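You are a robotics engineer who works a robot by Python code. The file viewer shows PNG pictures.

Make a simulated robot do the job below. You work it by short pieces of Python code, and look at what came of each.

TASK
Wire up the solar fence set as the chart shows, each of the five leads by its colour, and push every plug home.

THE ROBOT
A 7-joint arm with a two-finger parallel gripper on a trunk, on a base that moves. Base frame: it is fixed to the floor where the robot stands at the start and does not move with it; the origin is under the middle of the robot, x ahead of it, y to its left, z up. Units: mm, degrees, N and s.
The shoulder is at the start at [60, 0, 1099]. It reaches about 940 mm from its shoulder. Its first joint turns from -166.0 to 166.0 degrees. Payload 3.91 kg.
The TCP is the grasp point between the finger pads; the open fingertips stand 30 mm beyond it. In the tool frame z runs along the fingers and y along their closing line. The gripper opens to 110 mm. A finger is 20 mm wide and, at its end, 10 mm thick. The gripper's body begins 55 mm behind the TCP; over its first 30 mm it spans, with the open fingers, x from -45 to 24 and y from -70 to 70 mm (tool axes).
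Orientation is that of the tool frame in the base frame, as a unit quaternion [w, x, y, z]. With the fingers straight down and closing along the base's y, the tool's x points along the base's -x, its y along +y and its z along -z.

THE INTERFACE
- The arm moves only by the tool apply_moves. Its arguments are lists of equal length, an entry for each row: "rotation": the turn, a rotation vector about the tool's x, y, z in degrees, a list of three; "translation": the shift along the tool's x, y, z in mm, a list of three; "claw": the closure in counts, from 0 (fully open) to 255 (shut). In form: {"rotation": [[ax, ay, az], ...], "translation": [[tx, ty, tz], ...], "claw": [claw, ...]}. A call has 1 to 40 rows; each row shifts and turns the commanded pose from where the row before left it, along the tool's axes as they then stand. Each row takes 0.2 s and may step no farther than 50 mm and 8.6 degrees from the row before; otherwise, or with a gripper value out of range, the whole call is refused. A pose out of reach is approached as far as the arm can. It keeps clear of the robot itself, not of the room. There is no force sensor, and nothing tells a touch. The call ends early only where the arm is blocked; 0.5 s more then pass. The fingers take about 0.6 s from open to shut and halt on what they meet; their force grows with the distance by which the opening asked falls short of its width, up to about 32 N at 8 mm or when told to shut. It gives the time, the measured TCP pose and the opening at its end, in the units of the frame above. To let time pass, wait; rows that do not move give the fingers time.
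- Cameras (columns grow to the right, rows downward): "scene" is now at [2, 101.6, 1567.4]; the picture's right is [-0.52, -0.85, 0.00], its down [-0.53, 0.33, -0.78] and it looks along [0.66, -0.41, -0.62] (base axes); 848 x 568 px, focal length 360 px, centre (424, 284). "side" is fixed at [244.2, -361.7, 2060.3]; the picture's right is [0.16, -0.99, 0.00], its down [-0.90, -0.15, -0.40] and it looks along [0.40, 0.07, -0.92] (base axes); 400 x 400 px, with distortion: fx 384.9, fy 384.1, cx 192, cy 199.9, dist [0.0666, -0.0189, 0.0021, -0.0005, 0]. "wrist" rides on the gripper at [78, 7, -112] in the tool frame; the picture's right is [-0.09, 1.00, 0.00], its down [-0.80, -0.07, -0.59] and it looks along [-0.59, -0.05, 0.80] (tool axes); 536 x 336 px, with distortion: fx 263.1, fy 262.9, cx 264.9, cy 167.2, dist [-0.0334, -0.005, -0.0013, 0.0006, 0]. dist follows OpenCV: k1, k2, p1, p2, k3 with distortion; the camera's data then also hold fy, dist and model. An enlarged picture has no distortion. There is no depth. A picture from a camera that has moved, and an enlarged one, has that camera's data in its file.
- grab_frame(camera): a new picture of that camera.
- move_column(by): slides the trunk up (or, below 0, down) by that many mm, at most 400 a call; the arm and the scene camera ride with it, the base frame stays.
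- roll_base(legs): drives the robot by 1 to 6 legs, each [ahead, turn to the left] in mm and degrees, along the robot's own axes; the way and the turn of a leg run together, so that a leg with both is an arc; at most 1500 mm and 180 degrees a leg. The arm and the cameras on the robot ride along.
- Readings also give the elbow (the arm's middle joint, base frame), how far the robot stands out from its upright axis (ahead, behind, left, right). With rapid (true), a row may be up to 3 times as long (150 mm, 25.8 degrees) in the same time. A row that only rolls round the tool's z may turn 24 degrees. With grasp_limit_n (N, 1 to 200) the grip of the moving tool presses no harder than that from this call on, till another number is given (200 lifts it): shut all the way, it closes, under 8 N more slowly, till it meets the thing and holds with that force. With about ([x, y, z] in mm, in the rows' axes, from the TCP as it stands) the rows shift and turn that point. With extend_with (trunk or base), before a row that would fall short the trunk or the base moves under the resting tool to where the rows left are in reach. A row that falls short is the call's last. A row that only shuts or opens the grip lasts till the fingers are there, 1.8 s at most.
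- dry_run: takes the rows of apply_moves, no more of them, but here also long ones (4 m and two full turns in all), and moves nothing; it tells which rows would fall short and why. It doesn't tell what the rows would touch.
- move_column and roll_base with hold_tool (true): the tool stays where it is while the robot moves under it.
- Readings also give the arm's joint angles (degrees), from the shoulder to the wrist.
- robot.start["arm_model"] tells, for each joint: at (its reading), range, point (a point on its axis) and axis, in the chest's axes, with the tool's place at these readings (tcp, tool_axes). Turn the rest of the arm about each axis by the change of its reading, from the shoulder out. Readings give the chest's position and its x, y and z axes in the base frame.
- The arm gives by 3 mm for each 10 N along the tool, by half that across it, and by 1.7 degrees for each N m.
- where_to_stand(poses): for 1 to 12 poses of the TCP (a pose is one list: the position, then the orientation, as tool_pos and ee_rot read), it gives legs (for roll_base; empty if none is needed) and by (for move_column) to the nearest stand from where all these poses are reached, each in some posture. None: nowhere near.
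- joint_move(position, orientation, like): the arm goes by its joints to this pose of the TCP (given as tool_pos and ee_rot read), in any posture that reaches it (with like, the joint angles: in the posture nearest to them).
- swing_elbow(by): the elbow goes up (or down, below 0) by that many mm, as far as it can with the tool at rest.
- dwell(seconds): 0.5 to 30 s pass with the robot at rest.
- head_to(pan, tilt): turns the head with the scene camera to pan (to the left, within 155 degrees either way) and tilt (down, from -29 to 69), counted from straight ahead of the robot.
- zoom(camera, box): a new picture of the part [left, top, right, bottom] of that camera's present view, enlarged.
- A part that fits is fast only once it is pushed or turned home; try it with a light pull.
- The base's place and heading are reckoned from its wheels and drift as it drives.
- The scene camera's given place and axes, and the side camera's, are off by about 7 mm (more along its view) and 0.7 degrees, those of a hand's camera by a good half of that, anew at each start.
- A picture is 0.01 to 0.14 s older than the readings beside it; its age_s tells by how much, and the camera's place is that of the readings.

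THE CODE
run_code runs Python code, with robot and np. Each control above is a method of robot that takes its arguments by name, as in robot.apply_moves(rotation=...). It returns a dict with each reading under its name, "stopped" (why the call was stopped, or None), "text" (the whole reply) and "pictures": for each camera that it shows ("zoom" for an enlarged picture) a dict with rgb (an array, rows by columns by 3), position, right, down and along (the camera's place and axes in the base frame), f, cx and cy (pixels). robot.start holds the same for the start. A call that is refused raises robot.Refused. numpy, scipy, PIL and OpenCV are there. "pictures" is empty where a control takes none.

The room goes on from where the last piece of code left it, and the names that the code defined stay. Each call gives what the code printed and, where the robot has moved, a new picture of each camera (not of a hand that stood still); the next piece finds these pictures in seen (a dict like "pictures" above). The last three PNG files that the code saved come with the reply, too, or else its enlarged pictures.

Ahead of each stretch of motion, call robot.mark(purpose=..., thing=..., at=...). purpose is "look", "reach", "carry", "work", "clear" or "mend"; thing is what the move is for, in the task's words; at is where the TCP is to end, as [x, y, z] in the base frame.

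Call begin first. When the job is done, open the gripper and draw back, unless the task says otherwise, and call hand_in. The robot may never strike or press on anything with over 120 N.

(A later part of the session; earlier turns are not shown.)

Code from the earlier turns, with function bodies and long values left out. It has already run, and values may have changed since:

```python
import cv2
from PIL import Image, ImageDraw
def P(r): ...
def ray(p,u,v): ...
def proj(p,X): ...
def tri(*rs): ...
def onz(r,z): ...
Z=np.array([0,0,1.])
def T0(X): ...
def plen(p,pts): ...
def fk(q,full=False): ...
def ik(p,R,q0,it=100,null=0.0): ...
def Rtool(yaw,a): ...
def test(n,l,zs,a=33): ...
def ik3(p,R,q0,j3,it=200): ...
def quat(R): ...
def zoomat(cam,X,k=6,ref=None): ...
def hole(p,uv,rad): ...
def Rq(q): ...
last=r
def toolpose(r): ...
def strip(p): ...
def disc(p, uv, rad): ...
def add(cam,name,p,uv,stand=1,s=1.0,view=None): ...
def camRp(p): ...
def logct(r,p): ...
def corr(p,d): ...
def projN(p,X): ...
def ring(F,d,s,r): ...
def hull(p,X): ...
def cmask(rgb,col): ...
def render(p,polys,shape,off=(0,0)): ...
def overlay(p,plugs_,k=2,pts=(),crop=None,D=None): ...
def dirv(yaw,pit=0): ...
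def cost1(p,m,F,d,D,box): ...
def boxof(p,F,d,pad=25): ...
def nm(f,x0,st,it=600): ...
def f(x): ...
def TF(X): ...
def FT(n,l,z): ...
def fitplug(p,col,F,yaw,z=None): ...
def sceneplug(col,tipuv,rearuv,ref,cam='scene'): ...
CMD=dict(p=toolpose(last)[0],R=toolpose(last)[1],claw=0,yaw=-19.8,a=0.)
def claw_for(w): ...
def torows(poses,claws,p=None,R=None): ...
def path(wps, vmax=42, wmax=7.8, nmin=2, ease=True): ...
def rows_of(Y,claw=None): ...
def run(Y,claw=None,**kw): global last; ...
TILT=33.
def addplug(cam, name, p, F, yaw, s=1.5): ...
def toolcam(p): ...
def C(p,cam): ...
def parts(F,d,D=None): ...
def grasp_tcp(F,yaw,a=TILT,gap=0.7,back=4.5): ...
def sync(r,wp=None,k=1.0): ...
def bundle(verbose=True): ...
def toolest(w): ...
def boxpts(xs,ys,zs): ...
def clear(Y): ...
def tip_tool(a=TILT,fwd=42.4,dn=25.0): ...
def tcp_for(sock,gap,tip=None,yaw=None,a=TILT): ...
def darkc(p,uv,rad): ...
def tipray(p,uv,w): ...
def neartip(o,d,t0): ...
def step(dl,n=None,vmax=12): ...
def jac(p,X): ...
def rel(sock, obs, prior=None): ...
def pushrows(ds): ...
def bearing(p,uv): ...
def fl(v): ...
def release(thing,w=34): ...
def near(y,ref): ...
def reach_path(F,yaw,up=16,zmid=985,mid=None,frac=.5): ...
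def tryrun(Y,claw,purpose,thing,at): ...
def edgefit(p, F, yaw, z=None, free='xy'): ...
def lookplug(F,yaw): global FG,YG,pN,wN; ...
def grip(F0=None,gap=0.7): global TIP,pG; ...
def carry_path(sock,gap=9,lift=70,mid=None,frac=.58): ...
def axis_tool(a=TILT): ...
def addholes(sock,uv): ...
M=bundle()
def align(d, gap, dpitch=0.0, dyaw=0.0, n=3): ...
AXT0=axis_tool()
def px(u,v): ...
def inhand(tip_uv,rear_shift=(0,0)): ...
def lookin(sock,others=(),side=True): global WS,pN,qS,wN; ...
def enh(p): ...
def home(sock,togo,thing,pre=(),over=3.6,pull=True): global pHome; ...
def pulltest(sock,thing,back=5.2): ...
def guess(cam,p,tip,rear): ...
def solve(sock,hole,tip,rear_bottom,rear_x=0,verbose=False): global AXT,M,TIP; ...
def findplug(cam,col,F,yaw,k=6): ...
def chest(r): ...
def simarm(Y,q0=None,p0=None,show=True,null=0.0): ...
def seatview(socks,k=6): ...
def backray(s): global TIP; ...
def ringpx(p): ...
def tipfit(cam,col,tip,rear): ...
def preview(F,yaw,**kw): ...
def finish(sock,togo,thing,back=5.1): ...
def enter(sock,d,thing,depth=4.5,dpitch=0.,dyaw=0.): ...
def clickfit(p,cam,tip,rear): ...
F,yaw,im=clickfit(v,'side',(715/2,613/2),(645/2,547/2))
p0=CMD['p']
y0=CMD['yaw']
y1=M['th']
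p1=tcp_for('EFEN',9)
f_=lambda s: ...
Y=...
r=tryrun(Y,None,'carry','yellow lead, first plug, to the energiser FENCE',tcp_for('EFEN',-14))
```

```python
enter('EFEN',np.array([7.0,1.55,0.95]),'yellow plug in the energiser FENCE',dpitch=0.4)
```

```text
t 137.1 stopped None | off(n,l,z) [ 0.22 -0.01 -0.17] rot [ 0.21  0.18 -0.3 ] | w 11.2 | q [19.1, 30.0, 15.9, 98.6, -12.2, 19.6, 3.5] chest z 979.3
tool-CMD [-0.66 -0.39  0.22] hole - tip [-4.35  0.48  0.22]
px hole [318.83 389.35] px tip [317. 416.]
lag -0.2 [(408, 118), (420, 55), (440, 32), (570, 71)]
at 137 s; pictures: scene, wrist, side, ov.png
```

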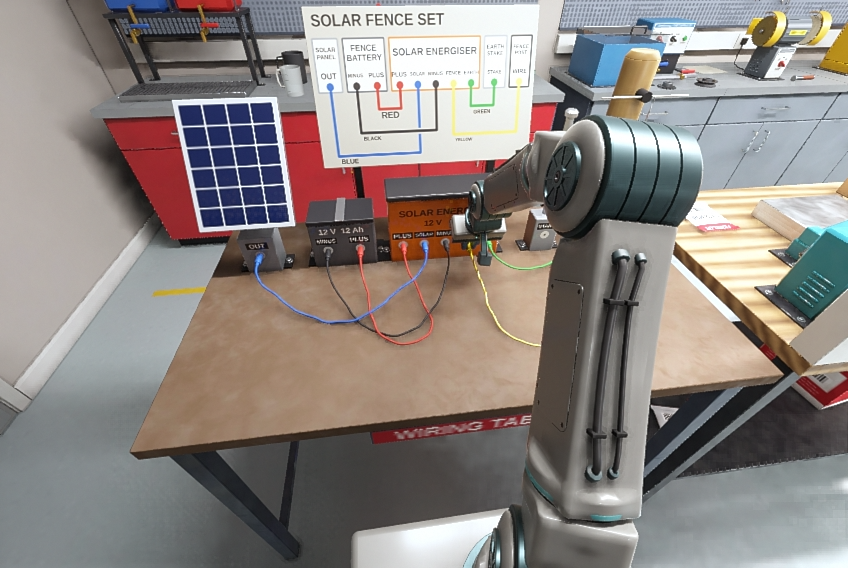

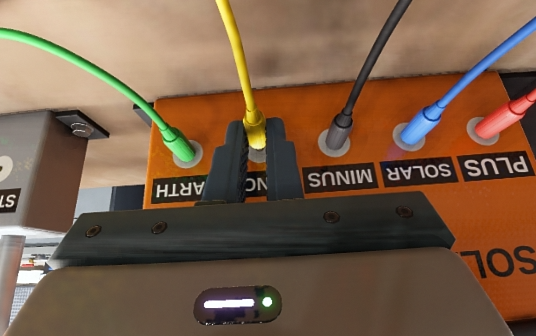

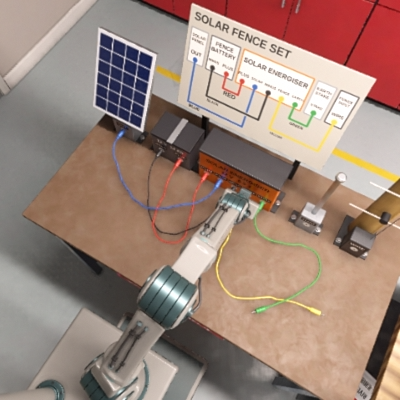

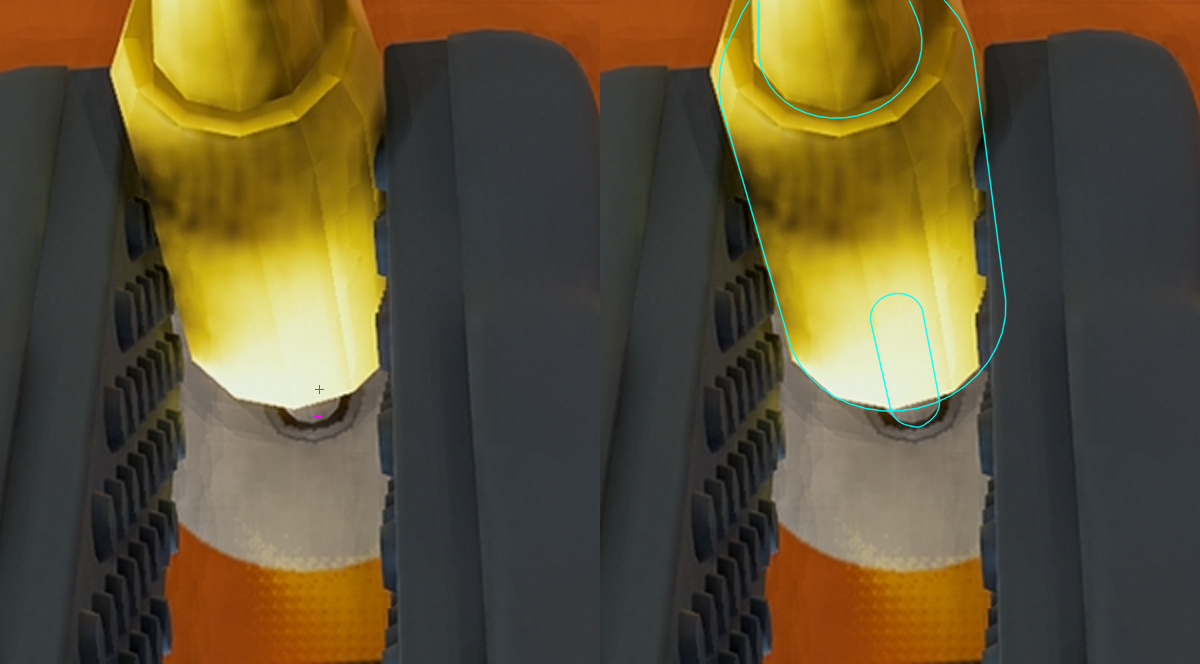

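```python
ok=finish('EFEN',11.7,'yellow plug in the energiser FENCE')
v=P(robot.zoom(camera='side',box=[210,200,360,350]));Image.fromarray(cv2.resize(v['rgb'],None,fx=2,fy=2,interpolation=cv2.INTER_CUBIC)).save('ov3.png')
```

```text
t 138.5 stopped None | off(n,l,z) [-3.01  0.87  0.93] rot [ 0.4   0.62 -0.27] | w 11.2 | q [18.3, 31.9, 15.6, 95.1, -12.4, 21.7, 3.6] chest z 978.0
tool-CMD [-3.59 -0.25  0.28] hole - tip [-16.92   0.3    0.5 ]
px hole [296.42 299.19] px tip [317. 416.]
lag -3.3
[(400, 142), (422, 23), (484, 59), (584, 59)]
ring 84
t 139.1 stopped None | off(n,l,z) [1.96 0.93 0.63] rot [ 0.08  0.09 -0.33] | w 11.2 | q [18.3, 31.5, 15.5, 95.9, -12.4, 20.6, 3.6] chest z 978.9
tool-CMD [1.09 0.86 0.36] hole - tip [-16.72  -0.74   0.03]
px hole [277.52 297.11] px tip [317. 416.]
lag 1.5
[(398, 140), (482, 57), (584, 55)]
at 139 s; pictures: scene, wrist, side, ov.png, ov2.png, ov3.png
```

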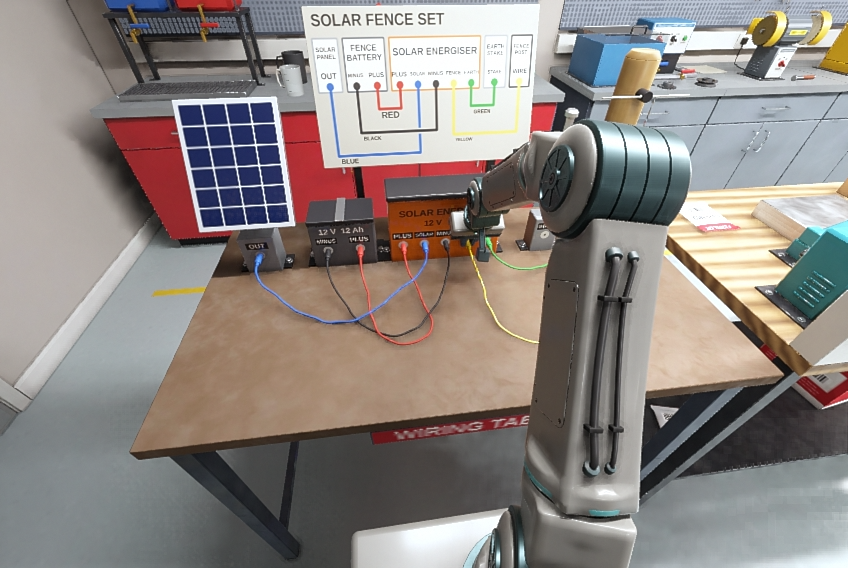

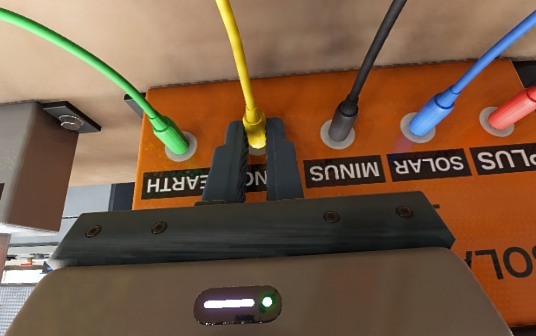

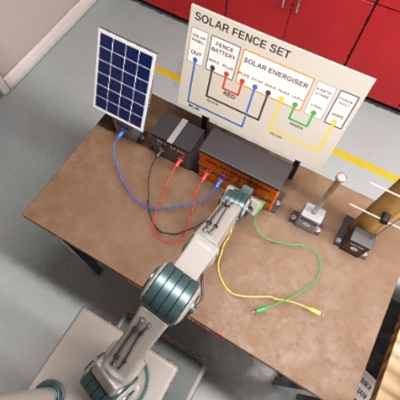

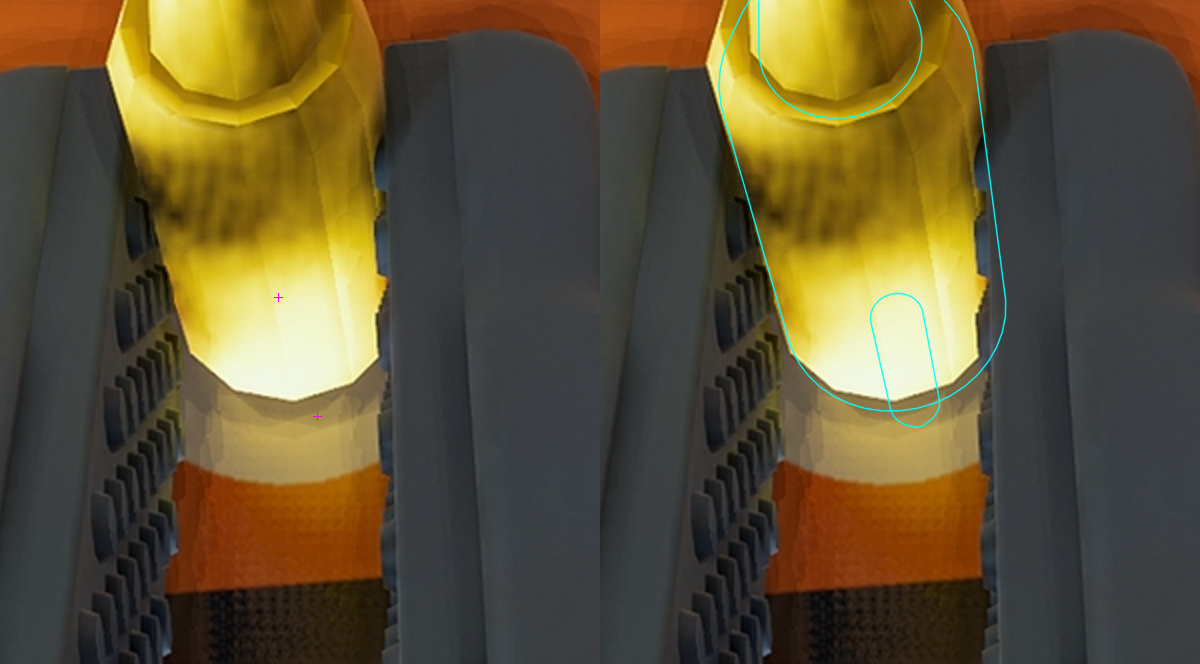

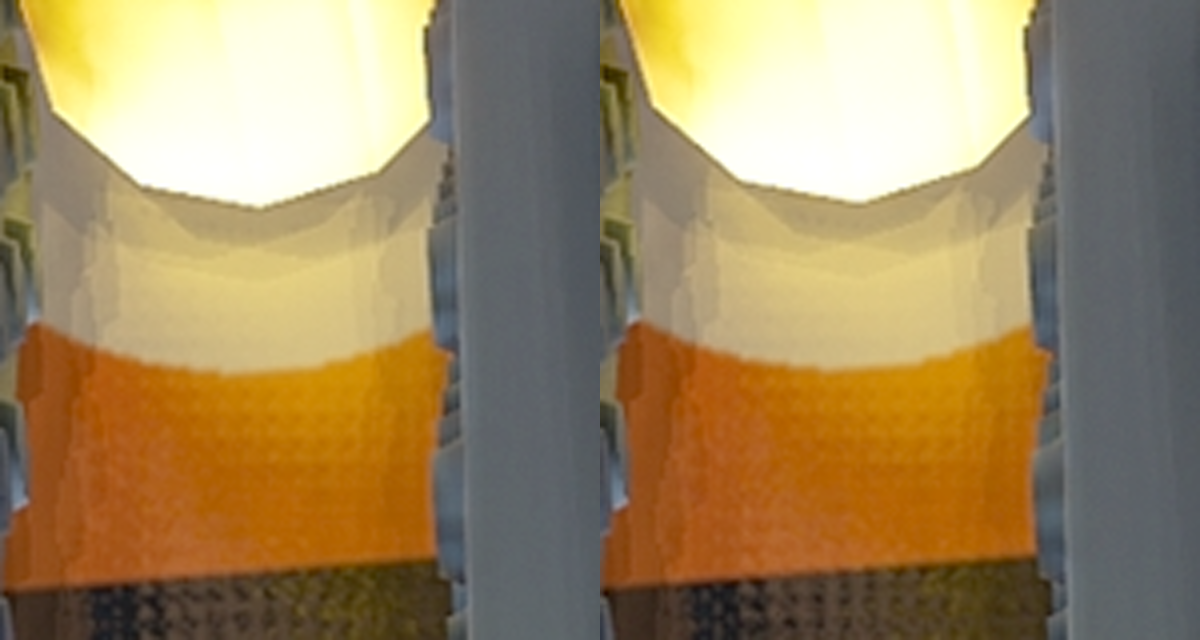

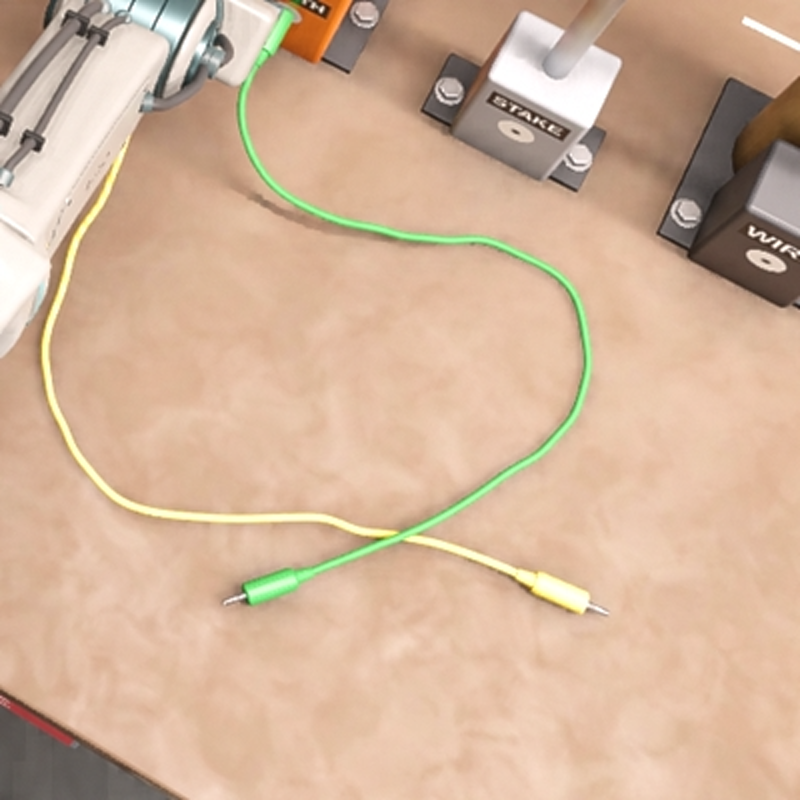

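```python
F,yaw,im=clickfit(v,'side',(223/2,603/2),(295/2,579/2));Fy,yy,im2=clickfit(v,'side',(608/2,613/2),(535/2,583/2));Image.fromarray(np.hstack([im,im2])).save('ov3.png')
_=preview(F,yaw,mid=FT(700,-250,0),zmid=978)
```

```text
side [ 591.8  -327.9   866.11] -> [ 592.59 -327.96  866.11] yaw 137.9 138.9
side [ 683.15 -492.02  866.11] -> [ 683.91 -492.89  866.11] yaw -82.4 -83.0
gap to fronts, over table: {'fing': (31, 16), 'motor': (48, 80), 'body': (62, 77), 'cam': (144, 68), 'wrist': (86, 128)}
0 [ 19.  31.  16.  97. -12.  20.   3.] elbow [ 457. -139. 1285.]
5 [ 47.  26.  41. 104.  -2.  25. -29.] elbow [ 389. -200. 1307.]
10 [ 76.  37.  64. 102.  -2.  50. -74.] elbow [ 332. -304. 1271.]
15 [  80.   48.   68.   91.  -13.   80. -105.] elbow [ 323. -358. 1222.]
20 [  77.   56.   69.   85.  -30.   99. -136.] elbow [ 347. -382. 1179.]
22 [  75.   59.   68.   86.  -35.   98. -141.] elbow [ 358. -389. 1162.]
at 139 s; pictures: ov3.png
```

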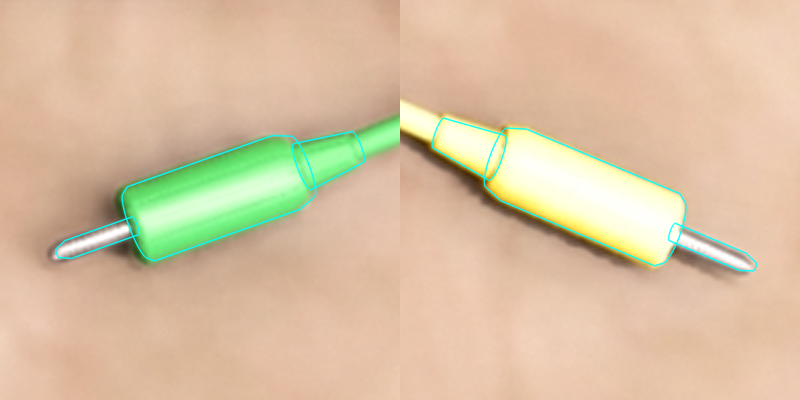

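```python
AXT=AXT0
release('yellow plug in the energiser FENCE')
sync(last,None,0.7)
Y=reach_path(F,yaw,mid=FT(700,-250,0),zmid=978)
r=tryrun(Y,claw_for(32),'reach','green lead, second plug',grasp_tcp(F,yaw))
if r: lookplug(F,yaw)
```

```text
t 140.6 stopped None | off(n,l,z) [ 0.36 -0.12  0.43] rot [ 0.03  0.06 -0.6 ] | w 34.7 | q [20.6, 26.2, 17.5, 99.3, -10.7, 22.4, 2.3] chest z 979.1
gap to fronts, over table: {'fing': (31, 16), 'motor': (49, 80), 'body': (63, 77), 'cam': (144, 68), 'wrist': (87, 128)}
20 rows: every row is in reach
t 144.9 stopped None | off(n,l,z) [ 0.99  2.63 -0.7 ] rot [ 0.34  0.24 -0.33] | w 32.4 | q [74.7, 59.3, 67.5, 86.0, -34.5, 98.6, -140.0] chest z 979.5
tool-CMD [1.49 1.3  0.25] | plug shift along, across 1.7 -0.7 yaw -0.3
at 145 s; pictures: scene, wrist, side, ov.png
```

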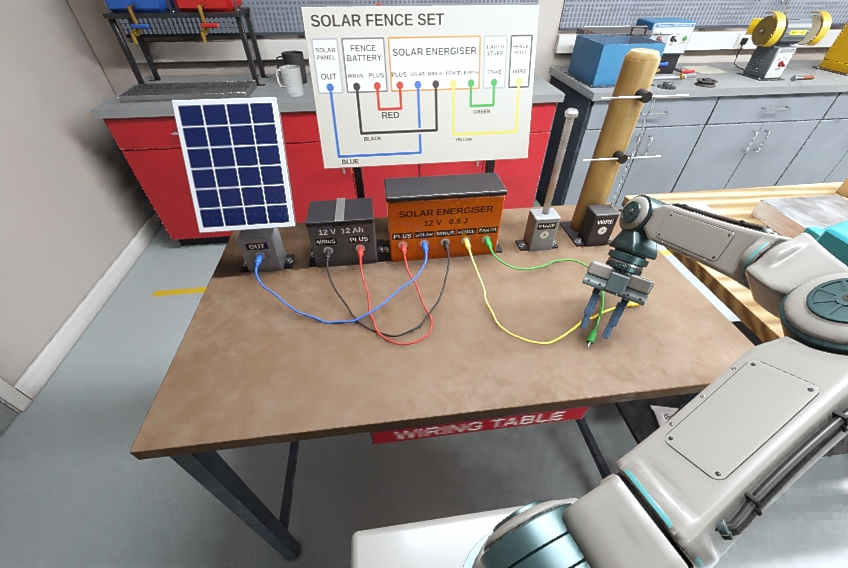

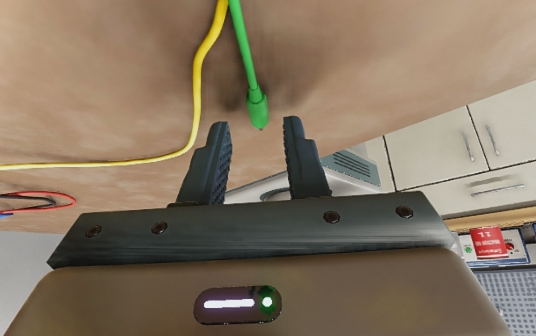

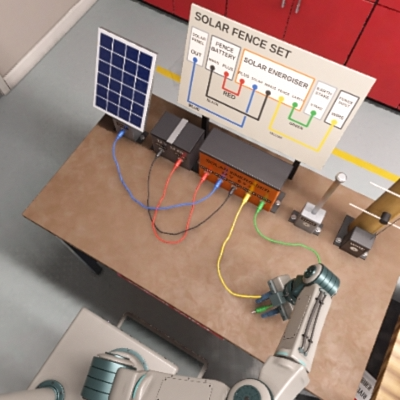

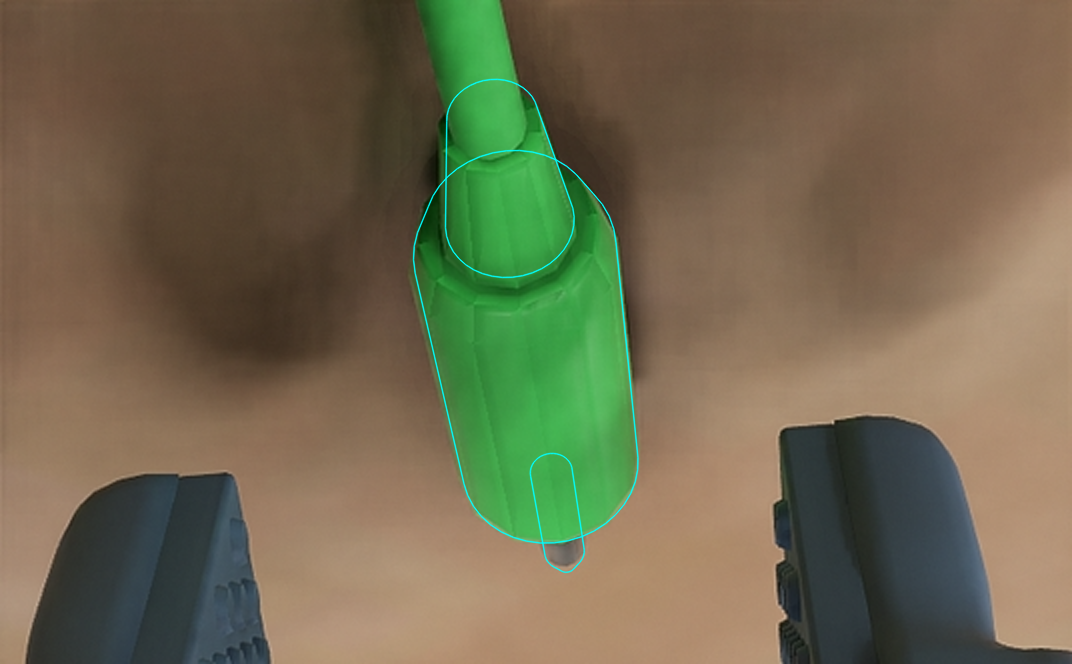

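```python
r=grip(F,gap=0.0)
AXT=AXT0;TIP=tip_tool()
Y=carry_path('STAKE',gap=9,mid=FT(700,-305,0),lift=62,frac=.58);_=simarm(Y);clear(Y)
```

```text
dz -0.64 to go along, across, z 0.8 1.5 -16.3
t 147.1 stopped None | off(n,l,z) [-0.96  0.6   1.2 ] rot [ 0.34  0.24 -0.3 ] | w 11.6 | q [74.9, 60.3, 66.6, 86.9, -35.4, 97.1, -140.2] chest z 979.5
0 [  75.   59.   67.   86.  -34.   97. -139.] elbow [ 356. -390. 1160.]
5 [  80.   54.   67.   88.  -19.   85. -114.] elbow [ 325. -379. 1194.]
10 [ 81.  46.  64.  96.  -8.  61. -86.] elbow [ 313. -352. 1232.]
15 [ 72.  39.  53.  98.  -3.  37. -57.] elbow [ 343. -309. 1262.]
20 [ 48.  39.  29.  87.  -6.  28. -24.] elbow [ 428. -258. 1254.]
20 [ 48.  39.  29.  87.  -6.  28. -24.] elbow [ 428. -258. 1254.]
gap to fronts, over table: {'fing': (27, 12), 'motor': (44, 75), 'body': (60, 72), 'cam': (147, 63), 'wrist': (80, 123)}
at 147 s; pictures: scene, wrist, side, ov.png
```

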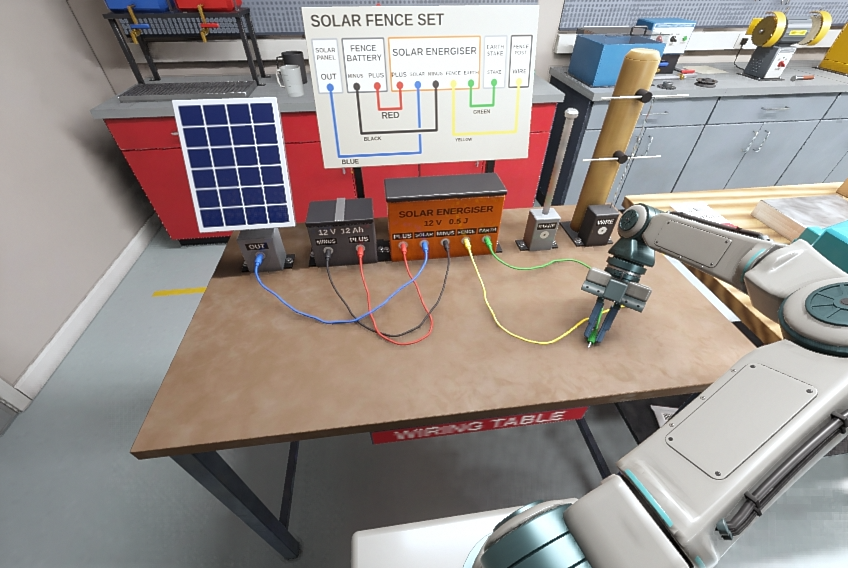

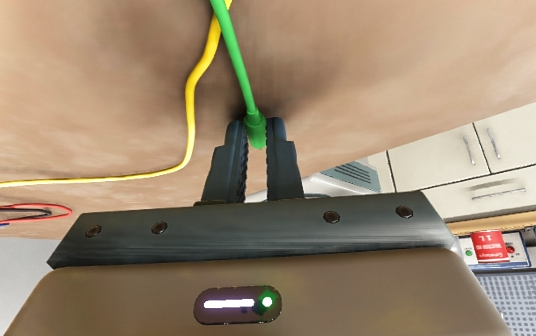

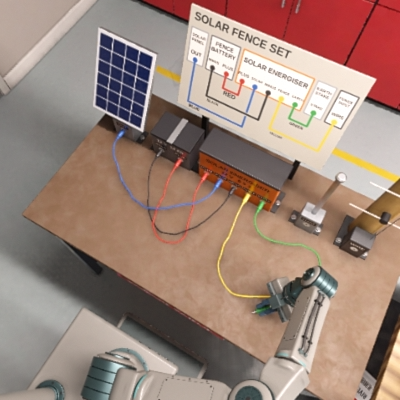

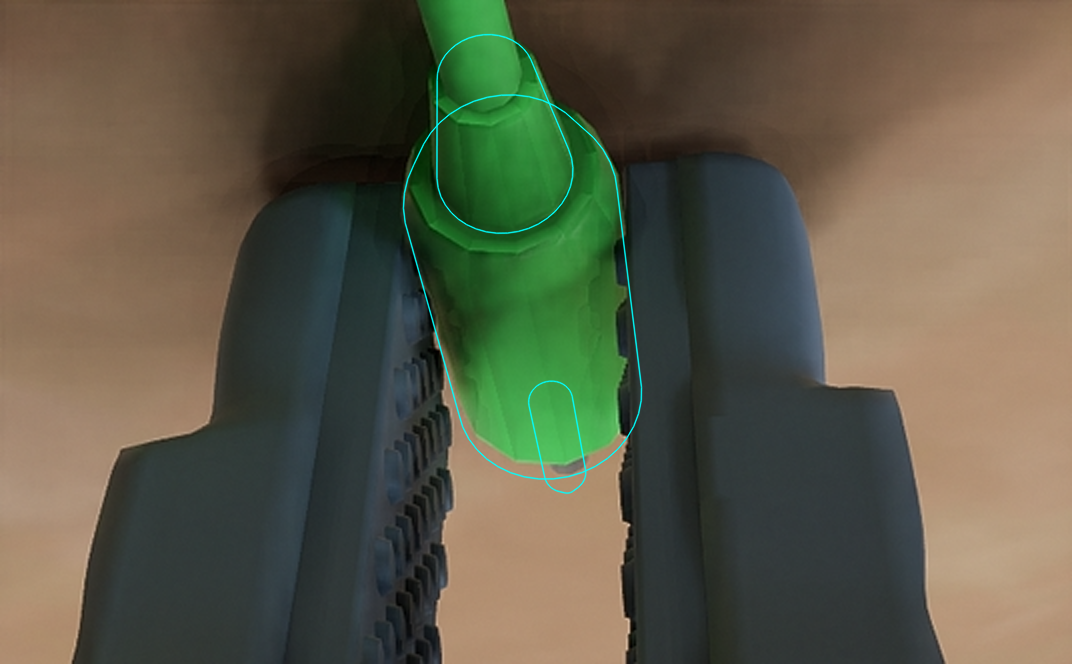

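```python
r=tryrun(Y,None,'carry','green lead, second plug, to the earth STAKE',tcp_for('STAKE',-14))
if r: lookin('STAKE',['WIRE'],side=True)
```

```text
gap to fronts, over table: {'fing': (27, 12), 'motor': (44, 75), 'body': (60, 72), 'cam': (147, 63), 'wrist': (80, 123)}
21 rows: every row is in reach
t 151.8 stopped None | off(n,l,z) [-0.54 -0.72  1.44] rot [ 0.17  0.37 -0.34] | w 11.6 | q [47.2, 38.7, 28.7, 86.8, -5.8, 28.5, -23.6] chest z 979.9
tool-CMD [-0.9  -0.26  0.69] hole - tip [10.02  0.47 -0.49]
px hole [338.48 474.23] px tip [317.88 417.38]
at 152 s; pictures: scene, wrist, side, ov.png, ov3.png
```

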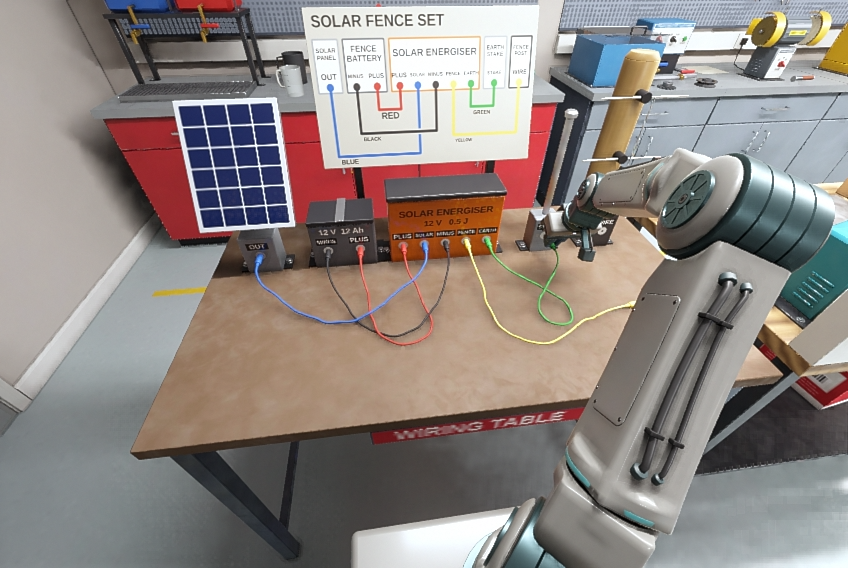

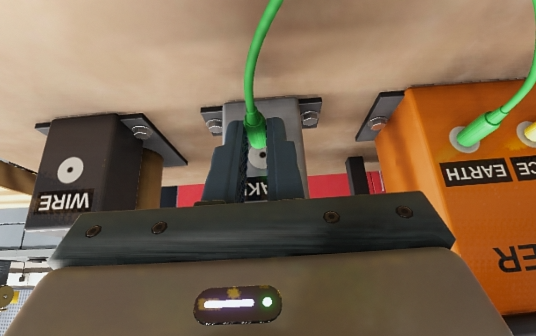

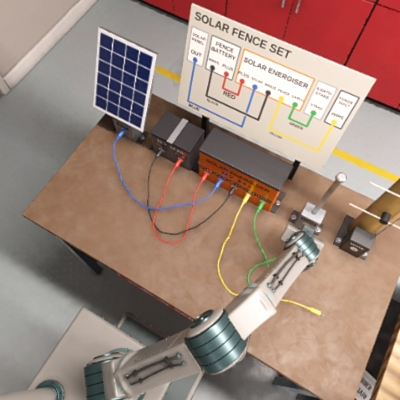

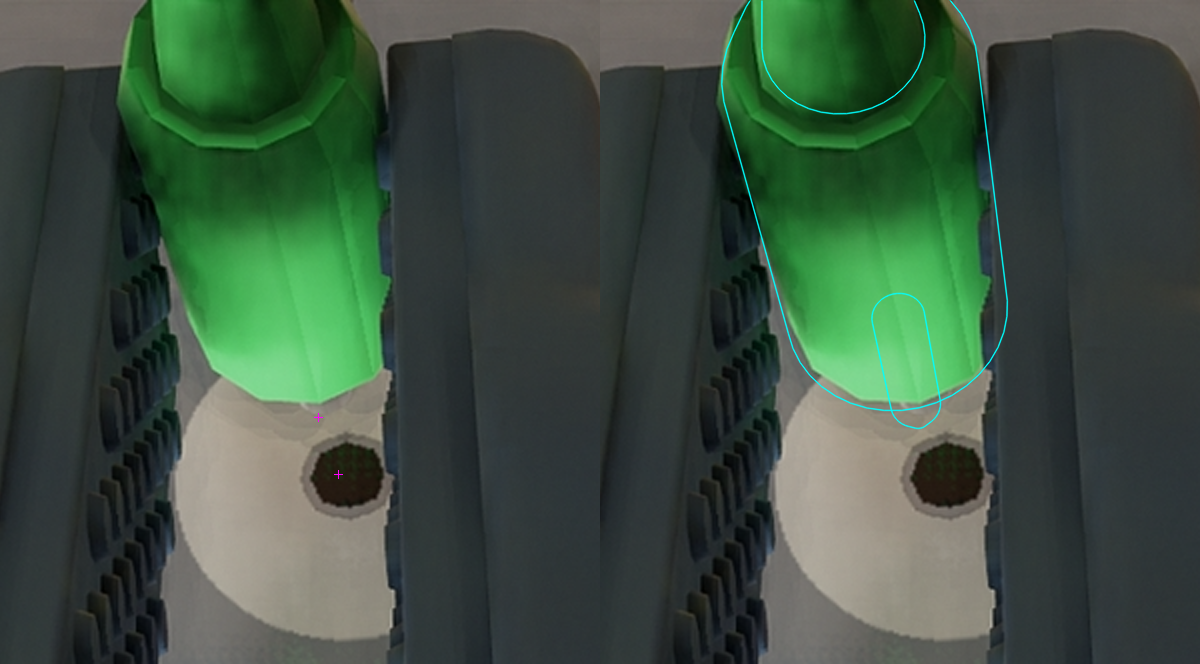

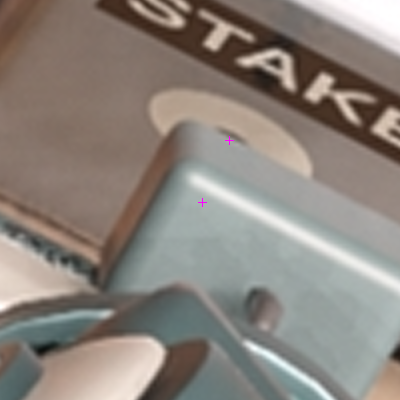

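```python
d=solve('STAKE',(348,475),(327,404),121,0)
```

```text
WIRE [8.01 0.28]
tip [-21.63   0.59  44.98] plug pitch -2.1 yaw 0.5
hole - tip [9.73 0.48 0.58] | V [-0.17 -0.05 -0.    0.01 -0.02 -0.  ]
at 152 s; pictures: ov.png
```

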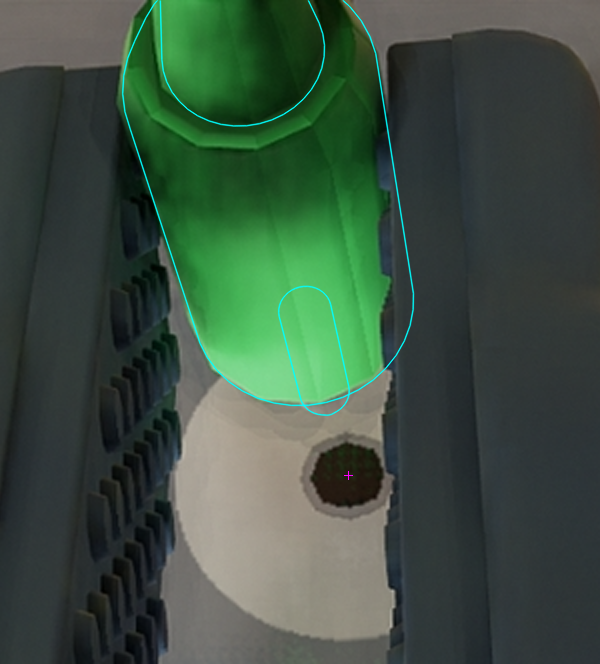

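```python
enter('STAKE',np.array([9.4,0.5,0.55]),'green plug in the earth STAKE',dpitch=1.7,dyaw=-0.4)
```

```text
t 153.5 stopped None | off(n,l,z) [ 0.29 -0.27  0.95] rot [ 0.11  0.36 -0.31] | w 11.6 | q [46.2, 39.6, 28.3, 85.7, -5.8, 26.9, -23.1] chest z 980.0
tool-CMD [-1.55 -0.02  0.17] hole - tip [-2.61  0.14 -0.11]
px hole [325.33 386.3 ] px tip [327. 405.]
lag -0.6 [(402, 191), (550, 47)]
at 154 s; pictures: scene, wrist, side, ov.png
```

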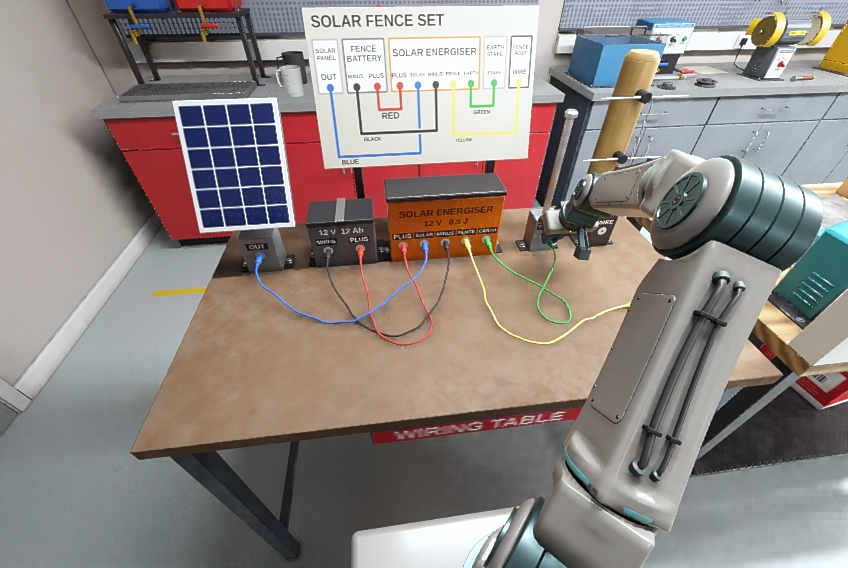

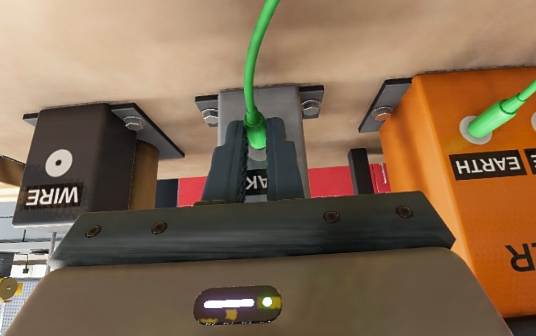

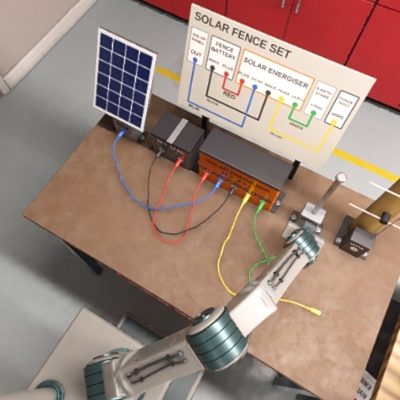

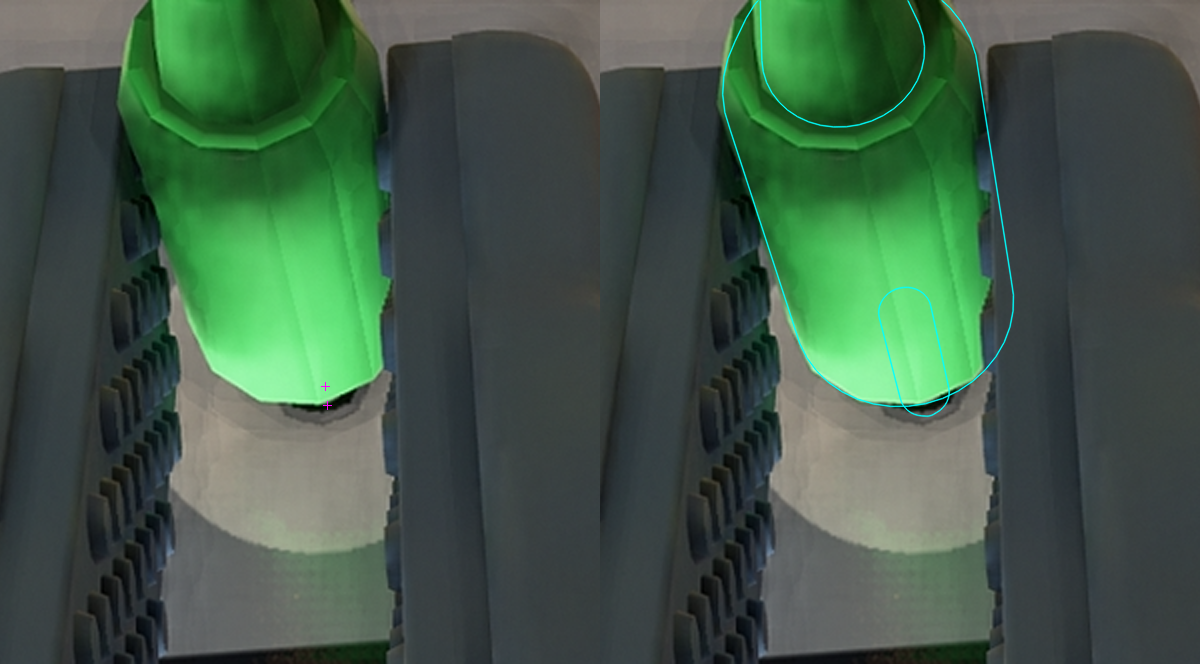

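```python
ok=finish('STAKE',10.0,'green plug in the earth STAKE',back=5.4)
q=C(zoomat('side',Fy-dirv(yy)*14,6,C(robot.grab_frame(camera='side'),'side')),'side');F,yaw=edgefit(q,Fy,yy);print(TF(F),yaw-M['th'])
Image.fromarray(overlay(q,[(F,dirv(yaw))],3,crop=(F-dirv(yaw)*12,250))).save('ov3.png')
_=preview(F,yaw,mid=FT(745,-420,0),zmid=972)
```

```text
t 154.9 stopped None | off(n,l,z) [-3.21  1.05  0.55] rot [ 0.22  0.37 -0.25] | w 11.6 | q [45.1, 41.2, 28.0, 82.8, -6.0, 28.4, -23.0] chest z 980.0
tool-CMD [-5.39  0.06  1.19] hole - tip [-12.69  -0.41  -0.98]
px hole [300.43 303.13] px tip [327. 405.]
lag -4.3
[(402, 116), (488, 37), (584, 52)]
ring 86
t 155.6 stopped None | off(n,l,z) [1.9  1.26 0.15] rot [-0.03 -0.21 -0.19] | w 11.6 | q [45.5, 40.8, 28.2, 83.8, -5.9, 27.2, -23.2] chest z 979.1
tool-CMD [0.2  0.01 0.53] hole - tip [-13.17  -0.19  -0.83]
px hole [303.54 304.06] px tip [327. 405.]
lag 1.0
[(402, 117), (490, 40), (588, 54)]
[ 684.18 -492.52  866.11] -82.34876734172113
gap to fronts, over table: {'fing': (34, 16), 'motor': (54, 80), 'body': (67, 77), 'cam': (154, 68), 'wrist': (93, 128)}
0 [ 46.  41.  28.  84.  -6.  27. -23.] elbow [ 441. -258. 1245.]
5 [45. 29. 19. 94. -5. 25. -9.] elbow [ 400. -220. 1293.]
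10 [ 24.  24. -13. 101. -15.  25.  34.] elbow [ 408. -159. 1310.]
15 [ 11.  34. -30. 102. -18.  27.  64.] elbow [ 469. -138. 1276.]
15 [ 11.  34. -30. 102. -18.  27.  64.] elbow [ 469. -138. 1276.]
at 156 s; pictures: scene, wrist, side, ov.png, ov2.png, ov3.png
```

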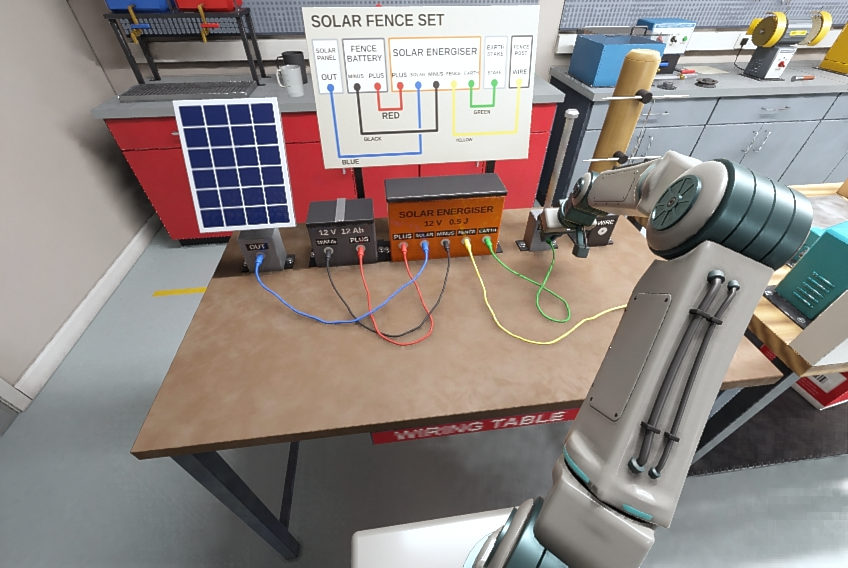

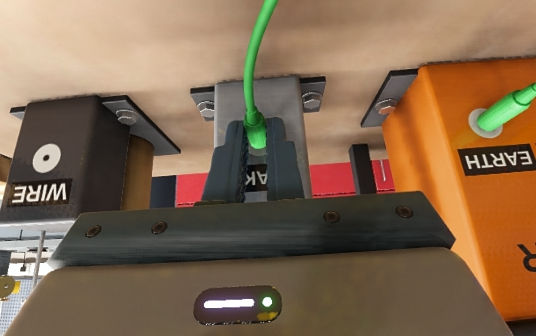

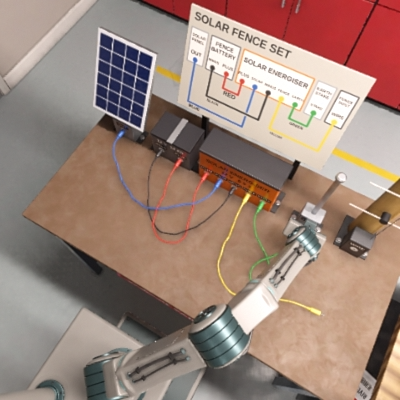

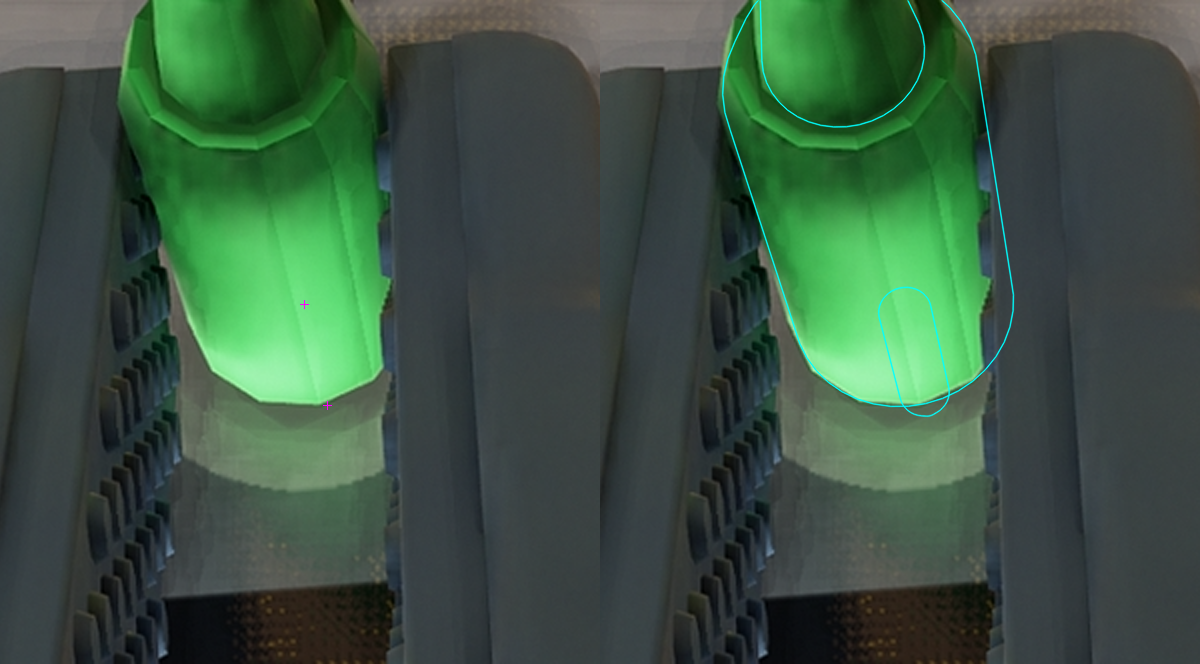

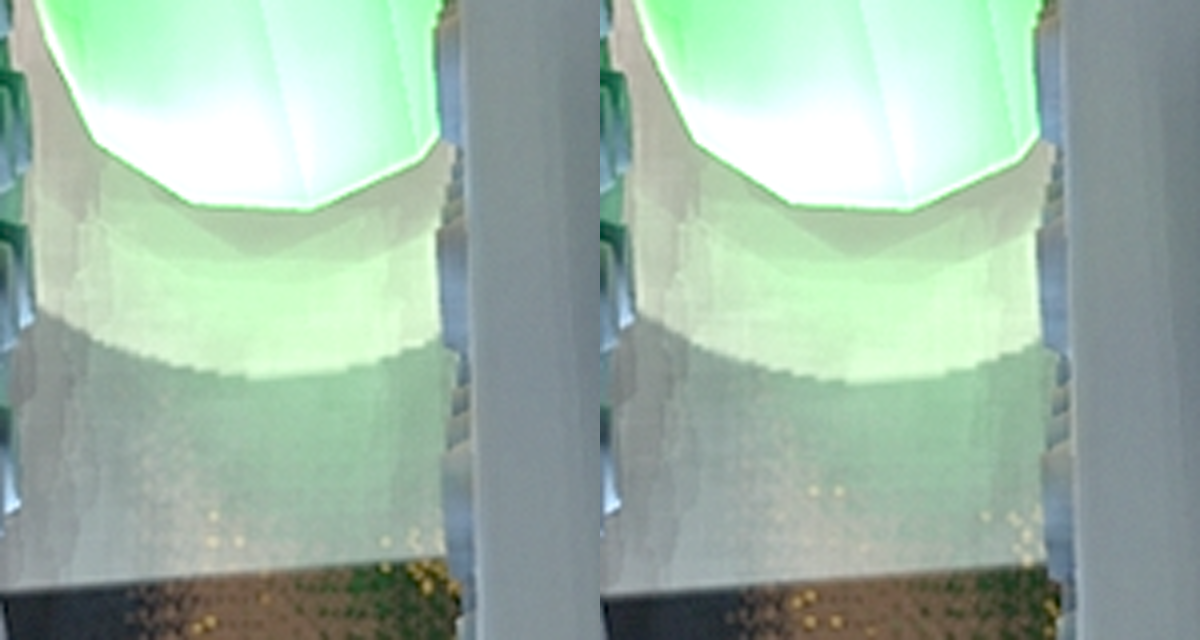

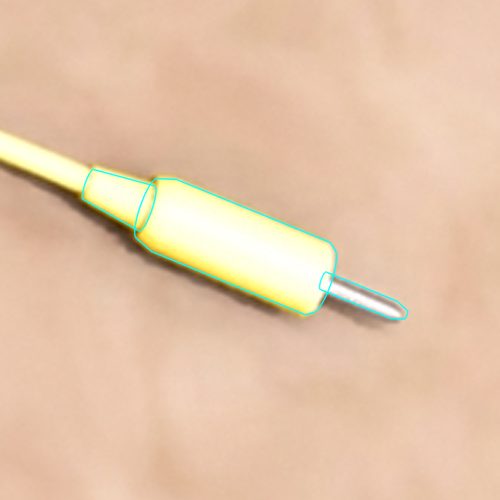

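```python
AXT=AXT0
release('green plug in the earth STAKE')
sync(last,None,0.7)
Y=reach_path(F,yaw,mid=FT(745,-420,0),zmid=972)
r=tryrun(Y,claw_for(34),'reach','yellow lead, second plug',grasp_tcp(F,yaw))
if r: lookplug(F,yaw)
```

```text
t 157.1 stopped None | off(n,l,z) [-0.03 -0.34 -0.55] rot [ 0.17  0.12 -0.26] | w 33.7 | q [48.6, 36.2, 30.1, 86.9, -4.2, 29.4, -24.3] chest z 979.1
gap to fronts, over table: {'fing': (35, 16), 'motor': (54, 80), 'body': (68, 77), 'cam': (155, 68), 'wrist': (94, 128)}
13 rows: every row is in reach
t 160.1 stopped None | off(n,l,z) [1.14 1.7  0.4 ] rot [ 0.21  0.29 -0.32] | w 33.7 | q [11.6, 33.8, -28.6, 101.0, -20.2, 28.2, 66.2] chest z 979.5
tool-CMD [0.75 2.73 0.99] | plug shift along, across -0.8 -0.8 yaw -0.4
at 160 s; pictures: scene, wrist, side, ov.png
```

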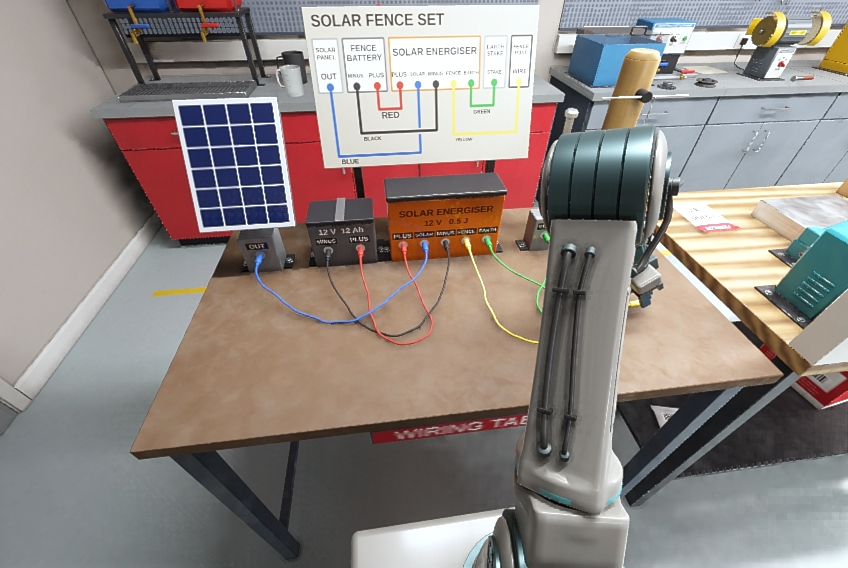

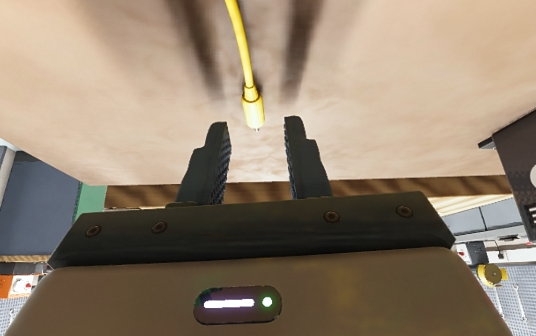

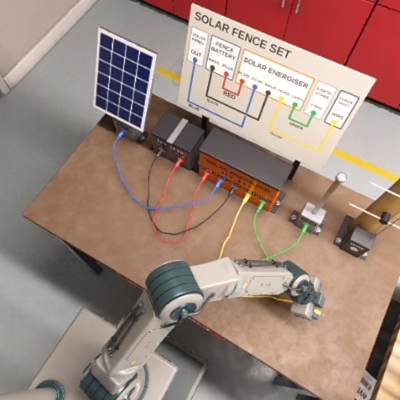

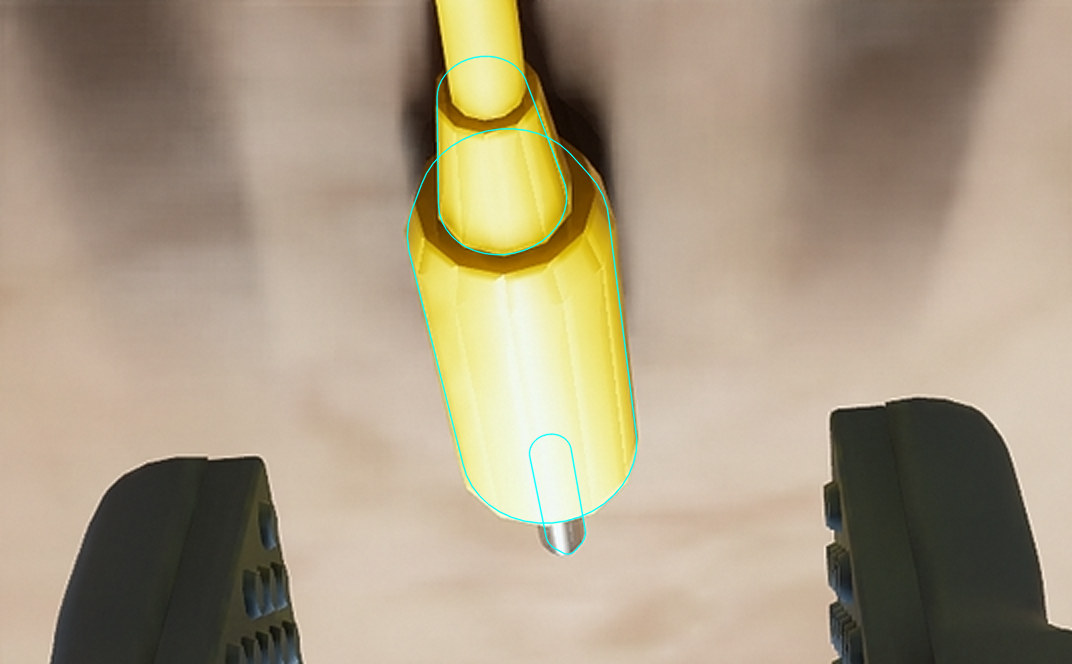

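```python
r=grip(F,gap=0.2);Image.open('ov.png').save('ov2.png')
AXT=AXT0
if 10<r['grip_width']<13:
    Y=carry_path('WIRE',gap=9,mid=FT(752,-495,0),lift=55,frac=.58);_=simarm(Y)
    r=tryrun(Y,None,'carry','yellow lead, second plug, to the fence post WIRE',tcp_for('WIRE',-14))
    if r: lookin('WIRE',[],side=True)
```

```text
dz -0.05 to go along, across, z 1.8 -1.7 -17.4
t 162.2 stopped None | off(n,l,z) [ 0.43 -2.23 -0.1 ] rot [ 0.21  0.24 -0.32] | w 11.4 | q [11.7, 35.5, -28.9, 101.9, -20.1, 25.9, 66.9] chest z 979.5
0 [ 12.  34. -28. 102. -20.  26.  66.] elbow [ 467. -142. 1277.]
5 [ 40.  30.   1.  95. -15.  22.  21.] elbow [ 410. -218. 1289.]
10 [ 62.  45.  33.  77. -11.  34. -24.] elbow [ 393. -321. 1228.]
13 [ 58.  54.  37.  61. -12.  44. -34.] elbow [ 430. -340. 1177.]
gap to fronts, over table: {'fing': (27, 12), 'motor': (44, 75), 'body': (60, 72), 'cam': (147, 63), 'wrist': (80, 123)}
14 rows: every row is in reach
t 165.6 stopped None | off(n,l,z) [-1.98 -0.78 -1.92] rot [ 0.25 -0.09 -0.04] | w 11.4 | q [57.5, 54.1, 35.9, 61.1, -10.6, 44.2, -34.9] chest z 979.5
tool-CMD [-2.37 -2.42 -1.23] hole - tip [11.36  2.43  1.21]
px hole [371.81 511.64] px tip [318.1  425.73]
at 166 s; pictures: scene, wrist, side, ov2.png, ov.png, ov3.png
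```

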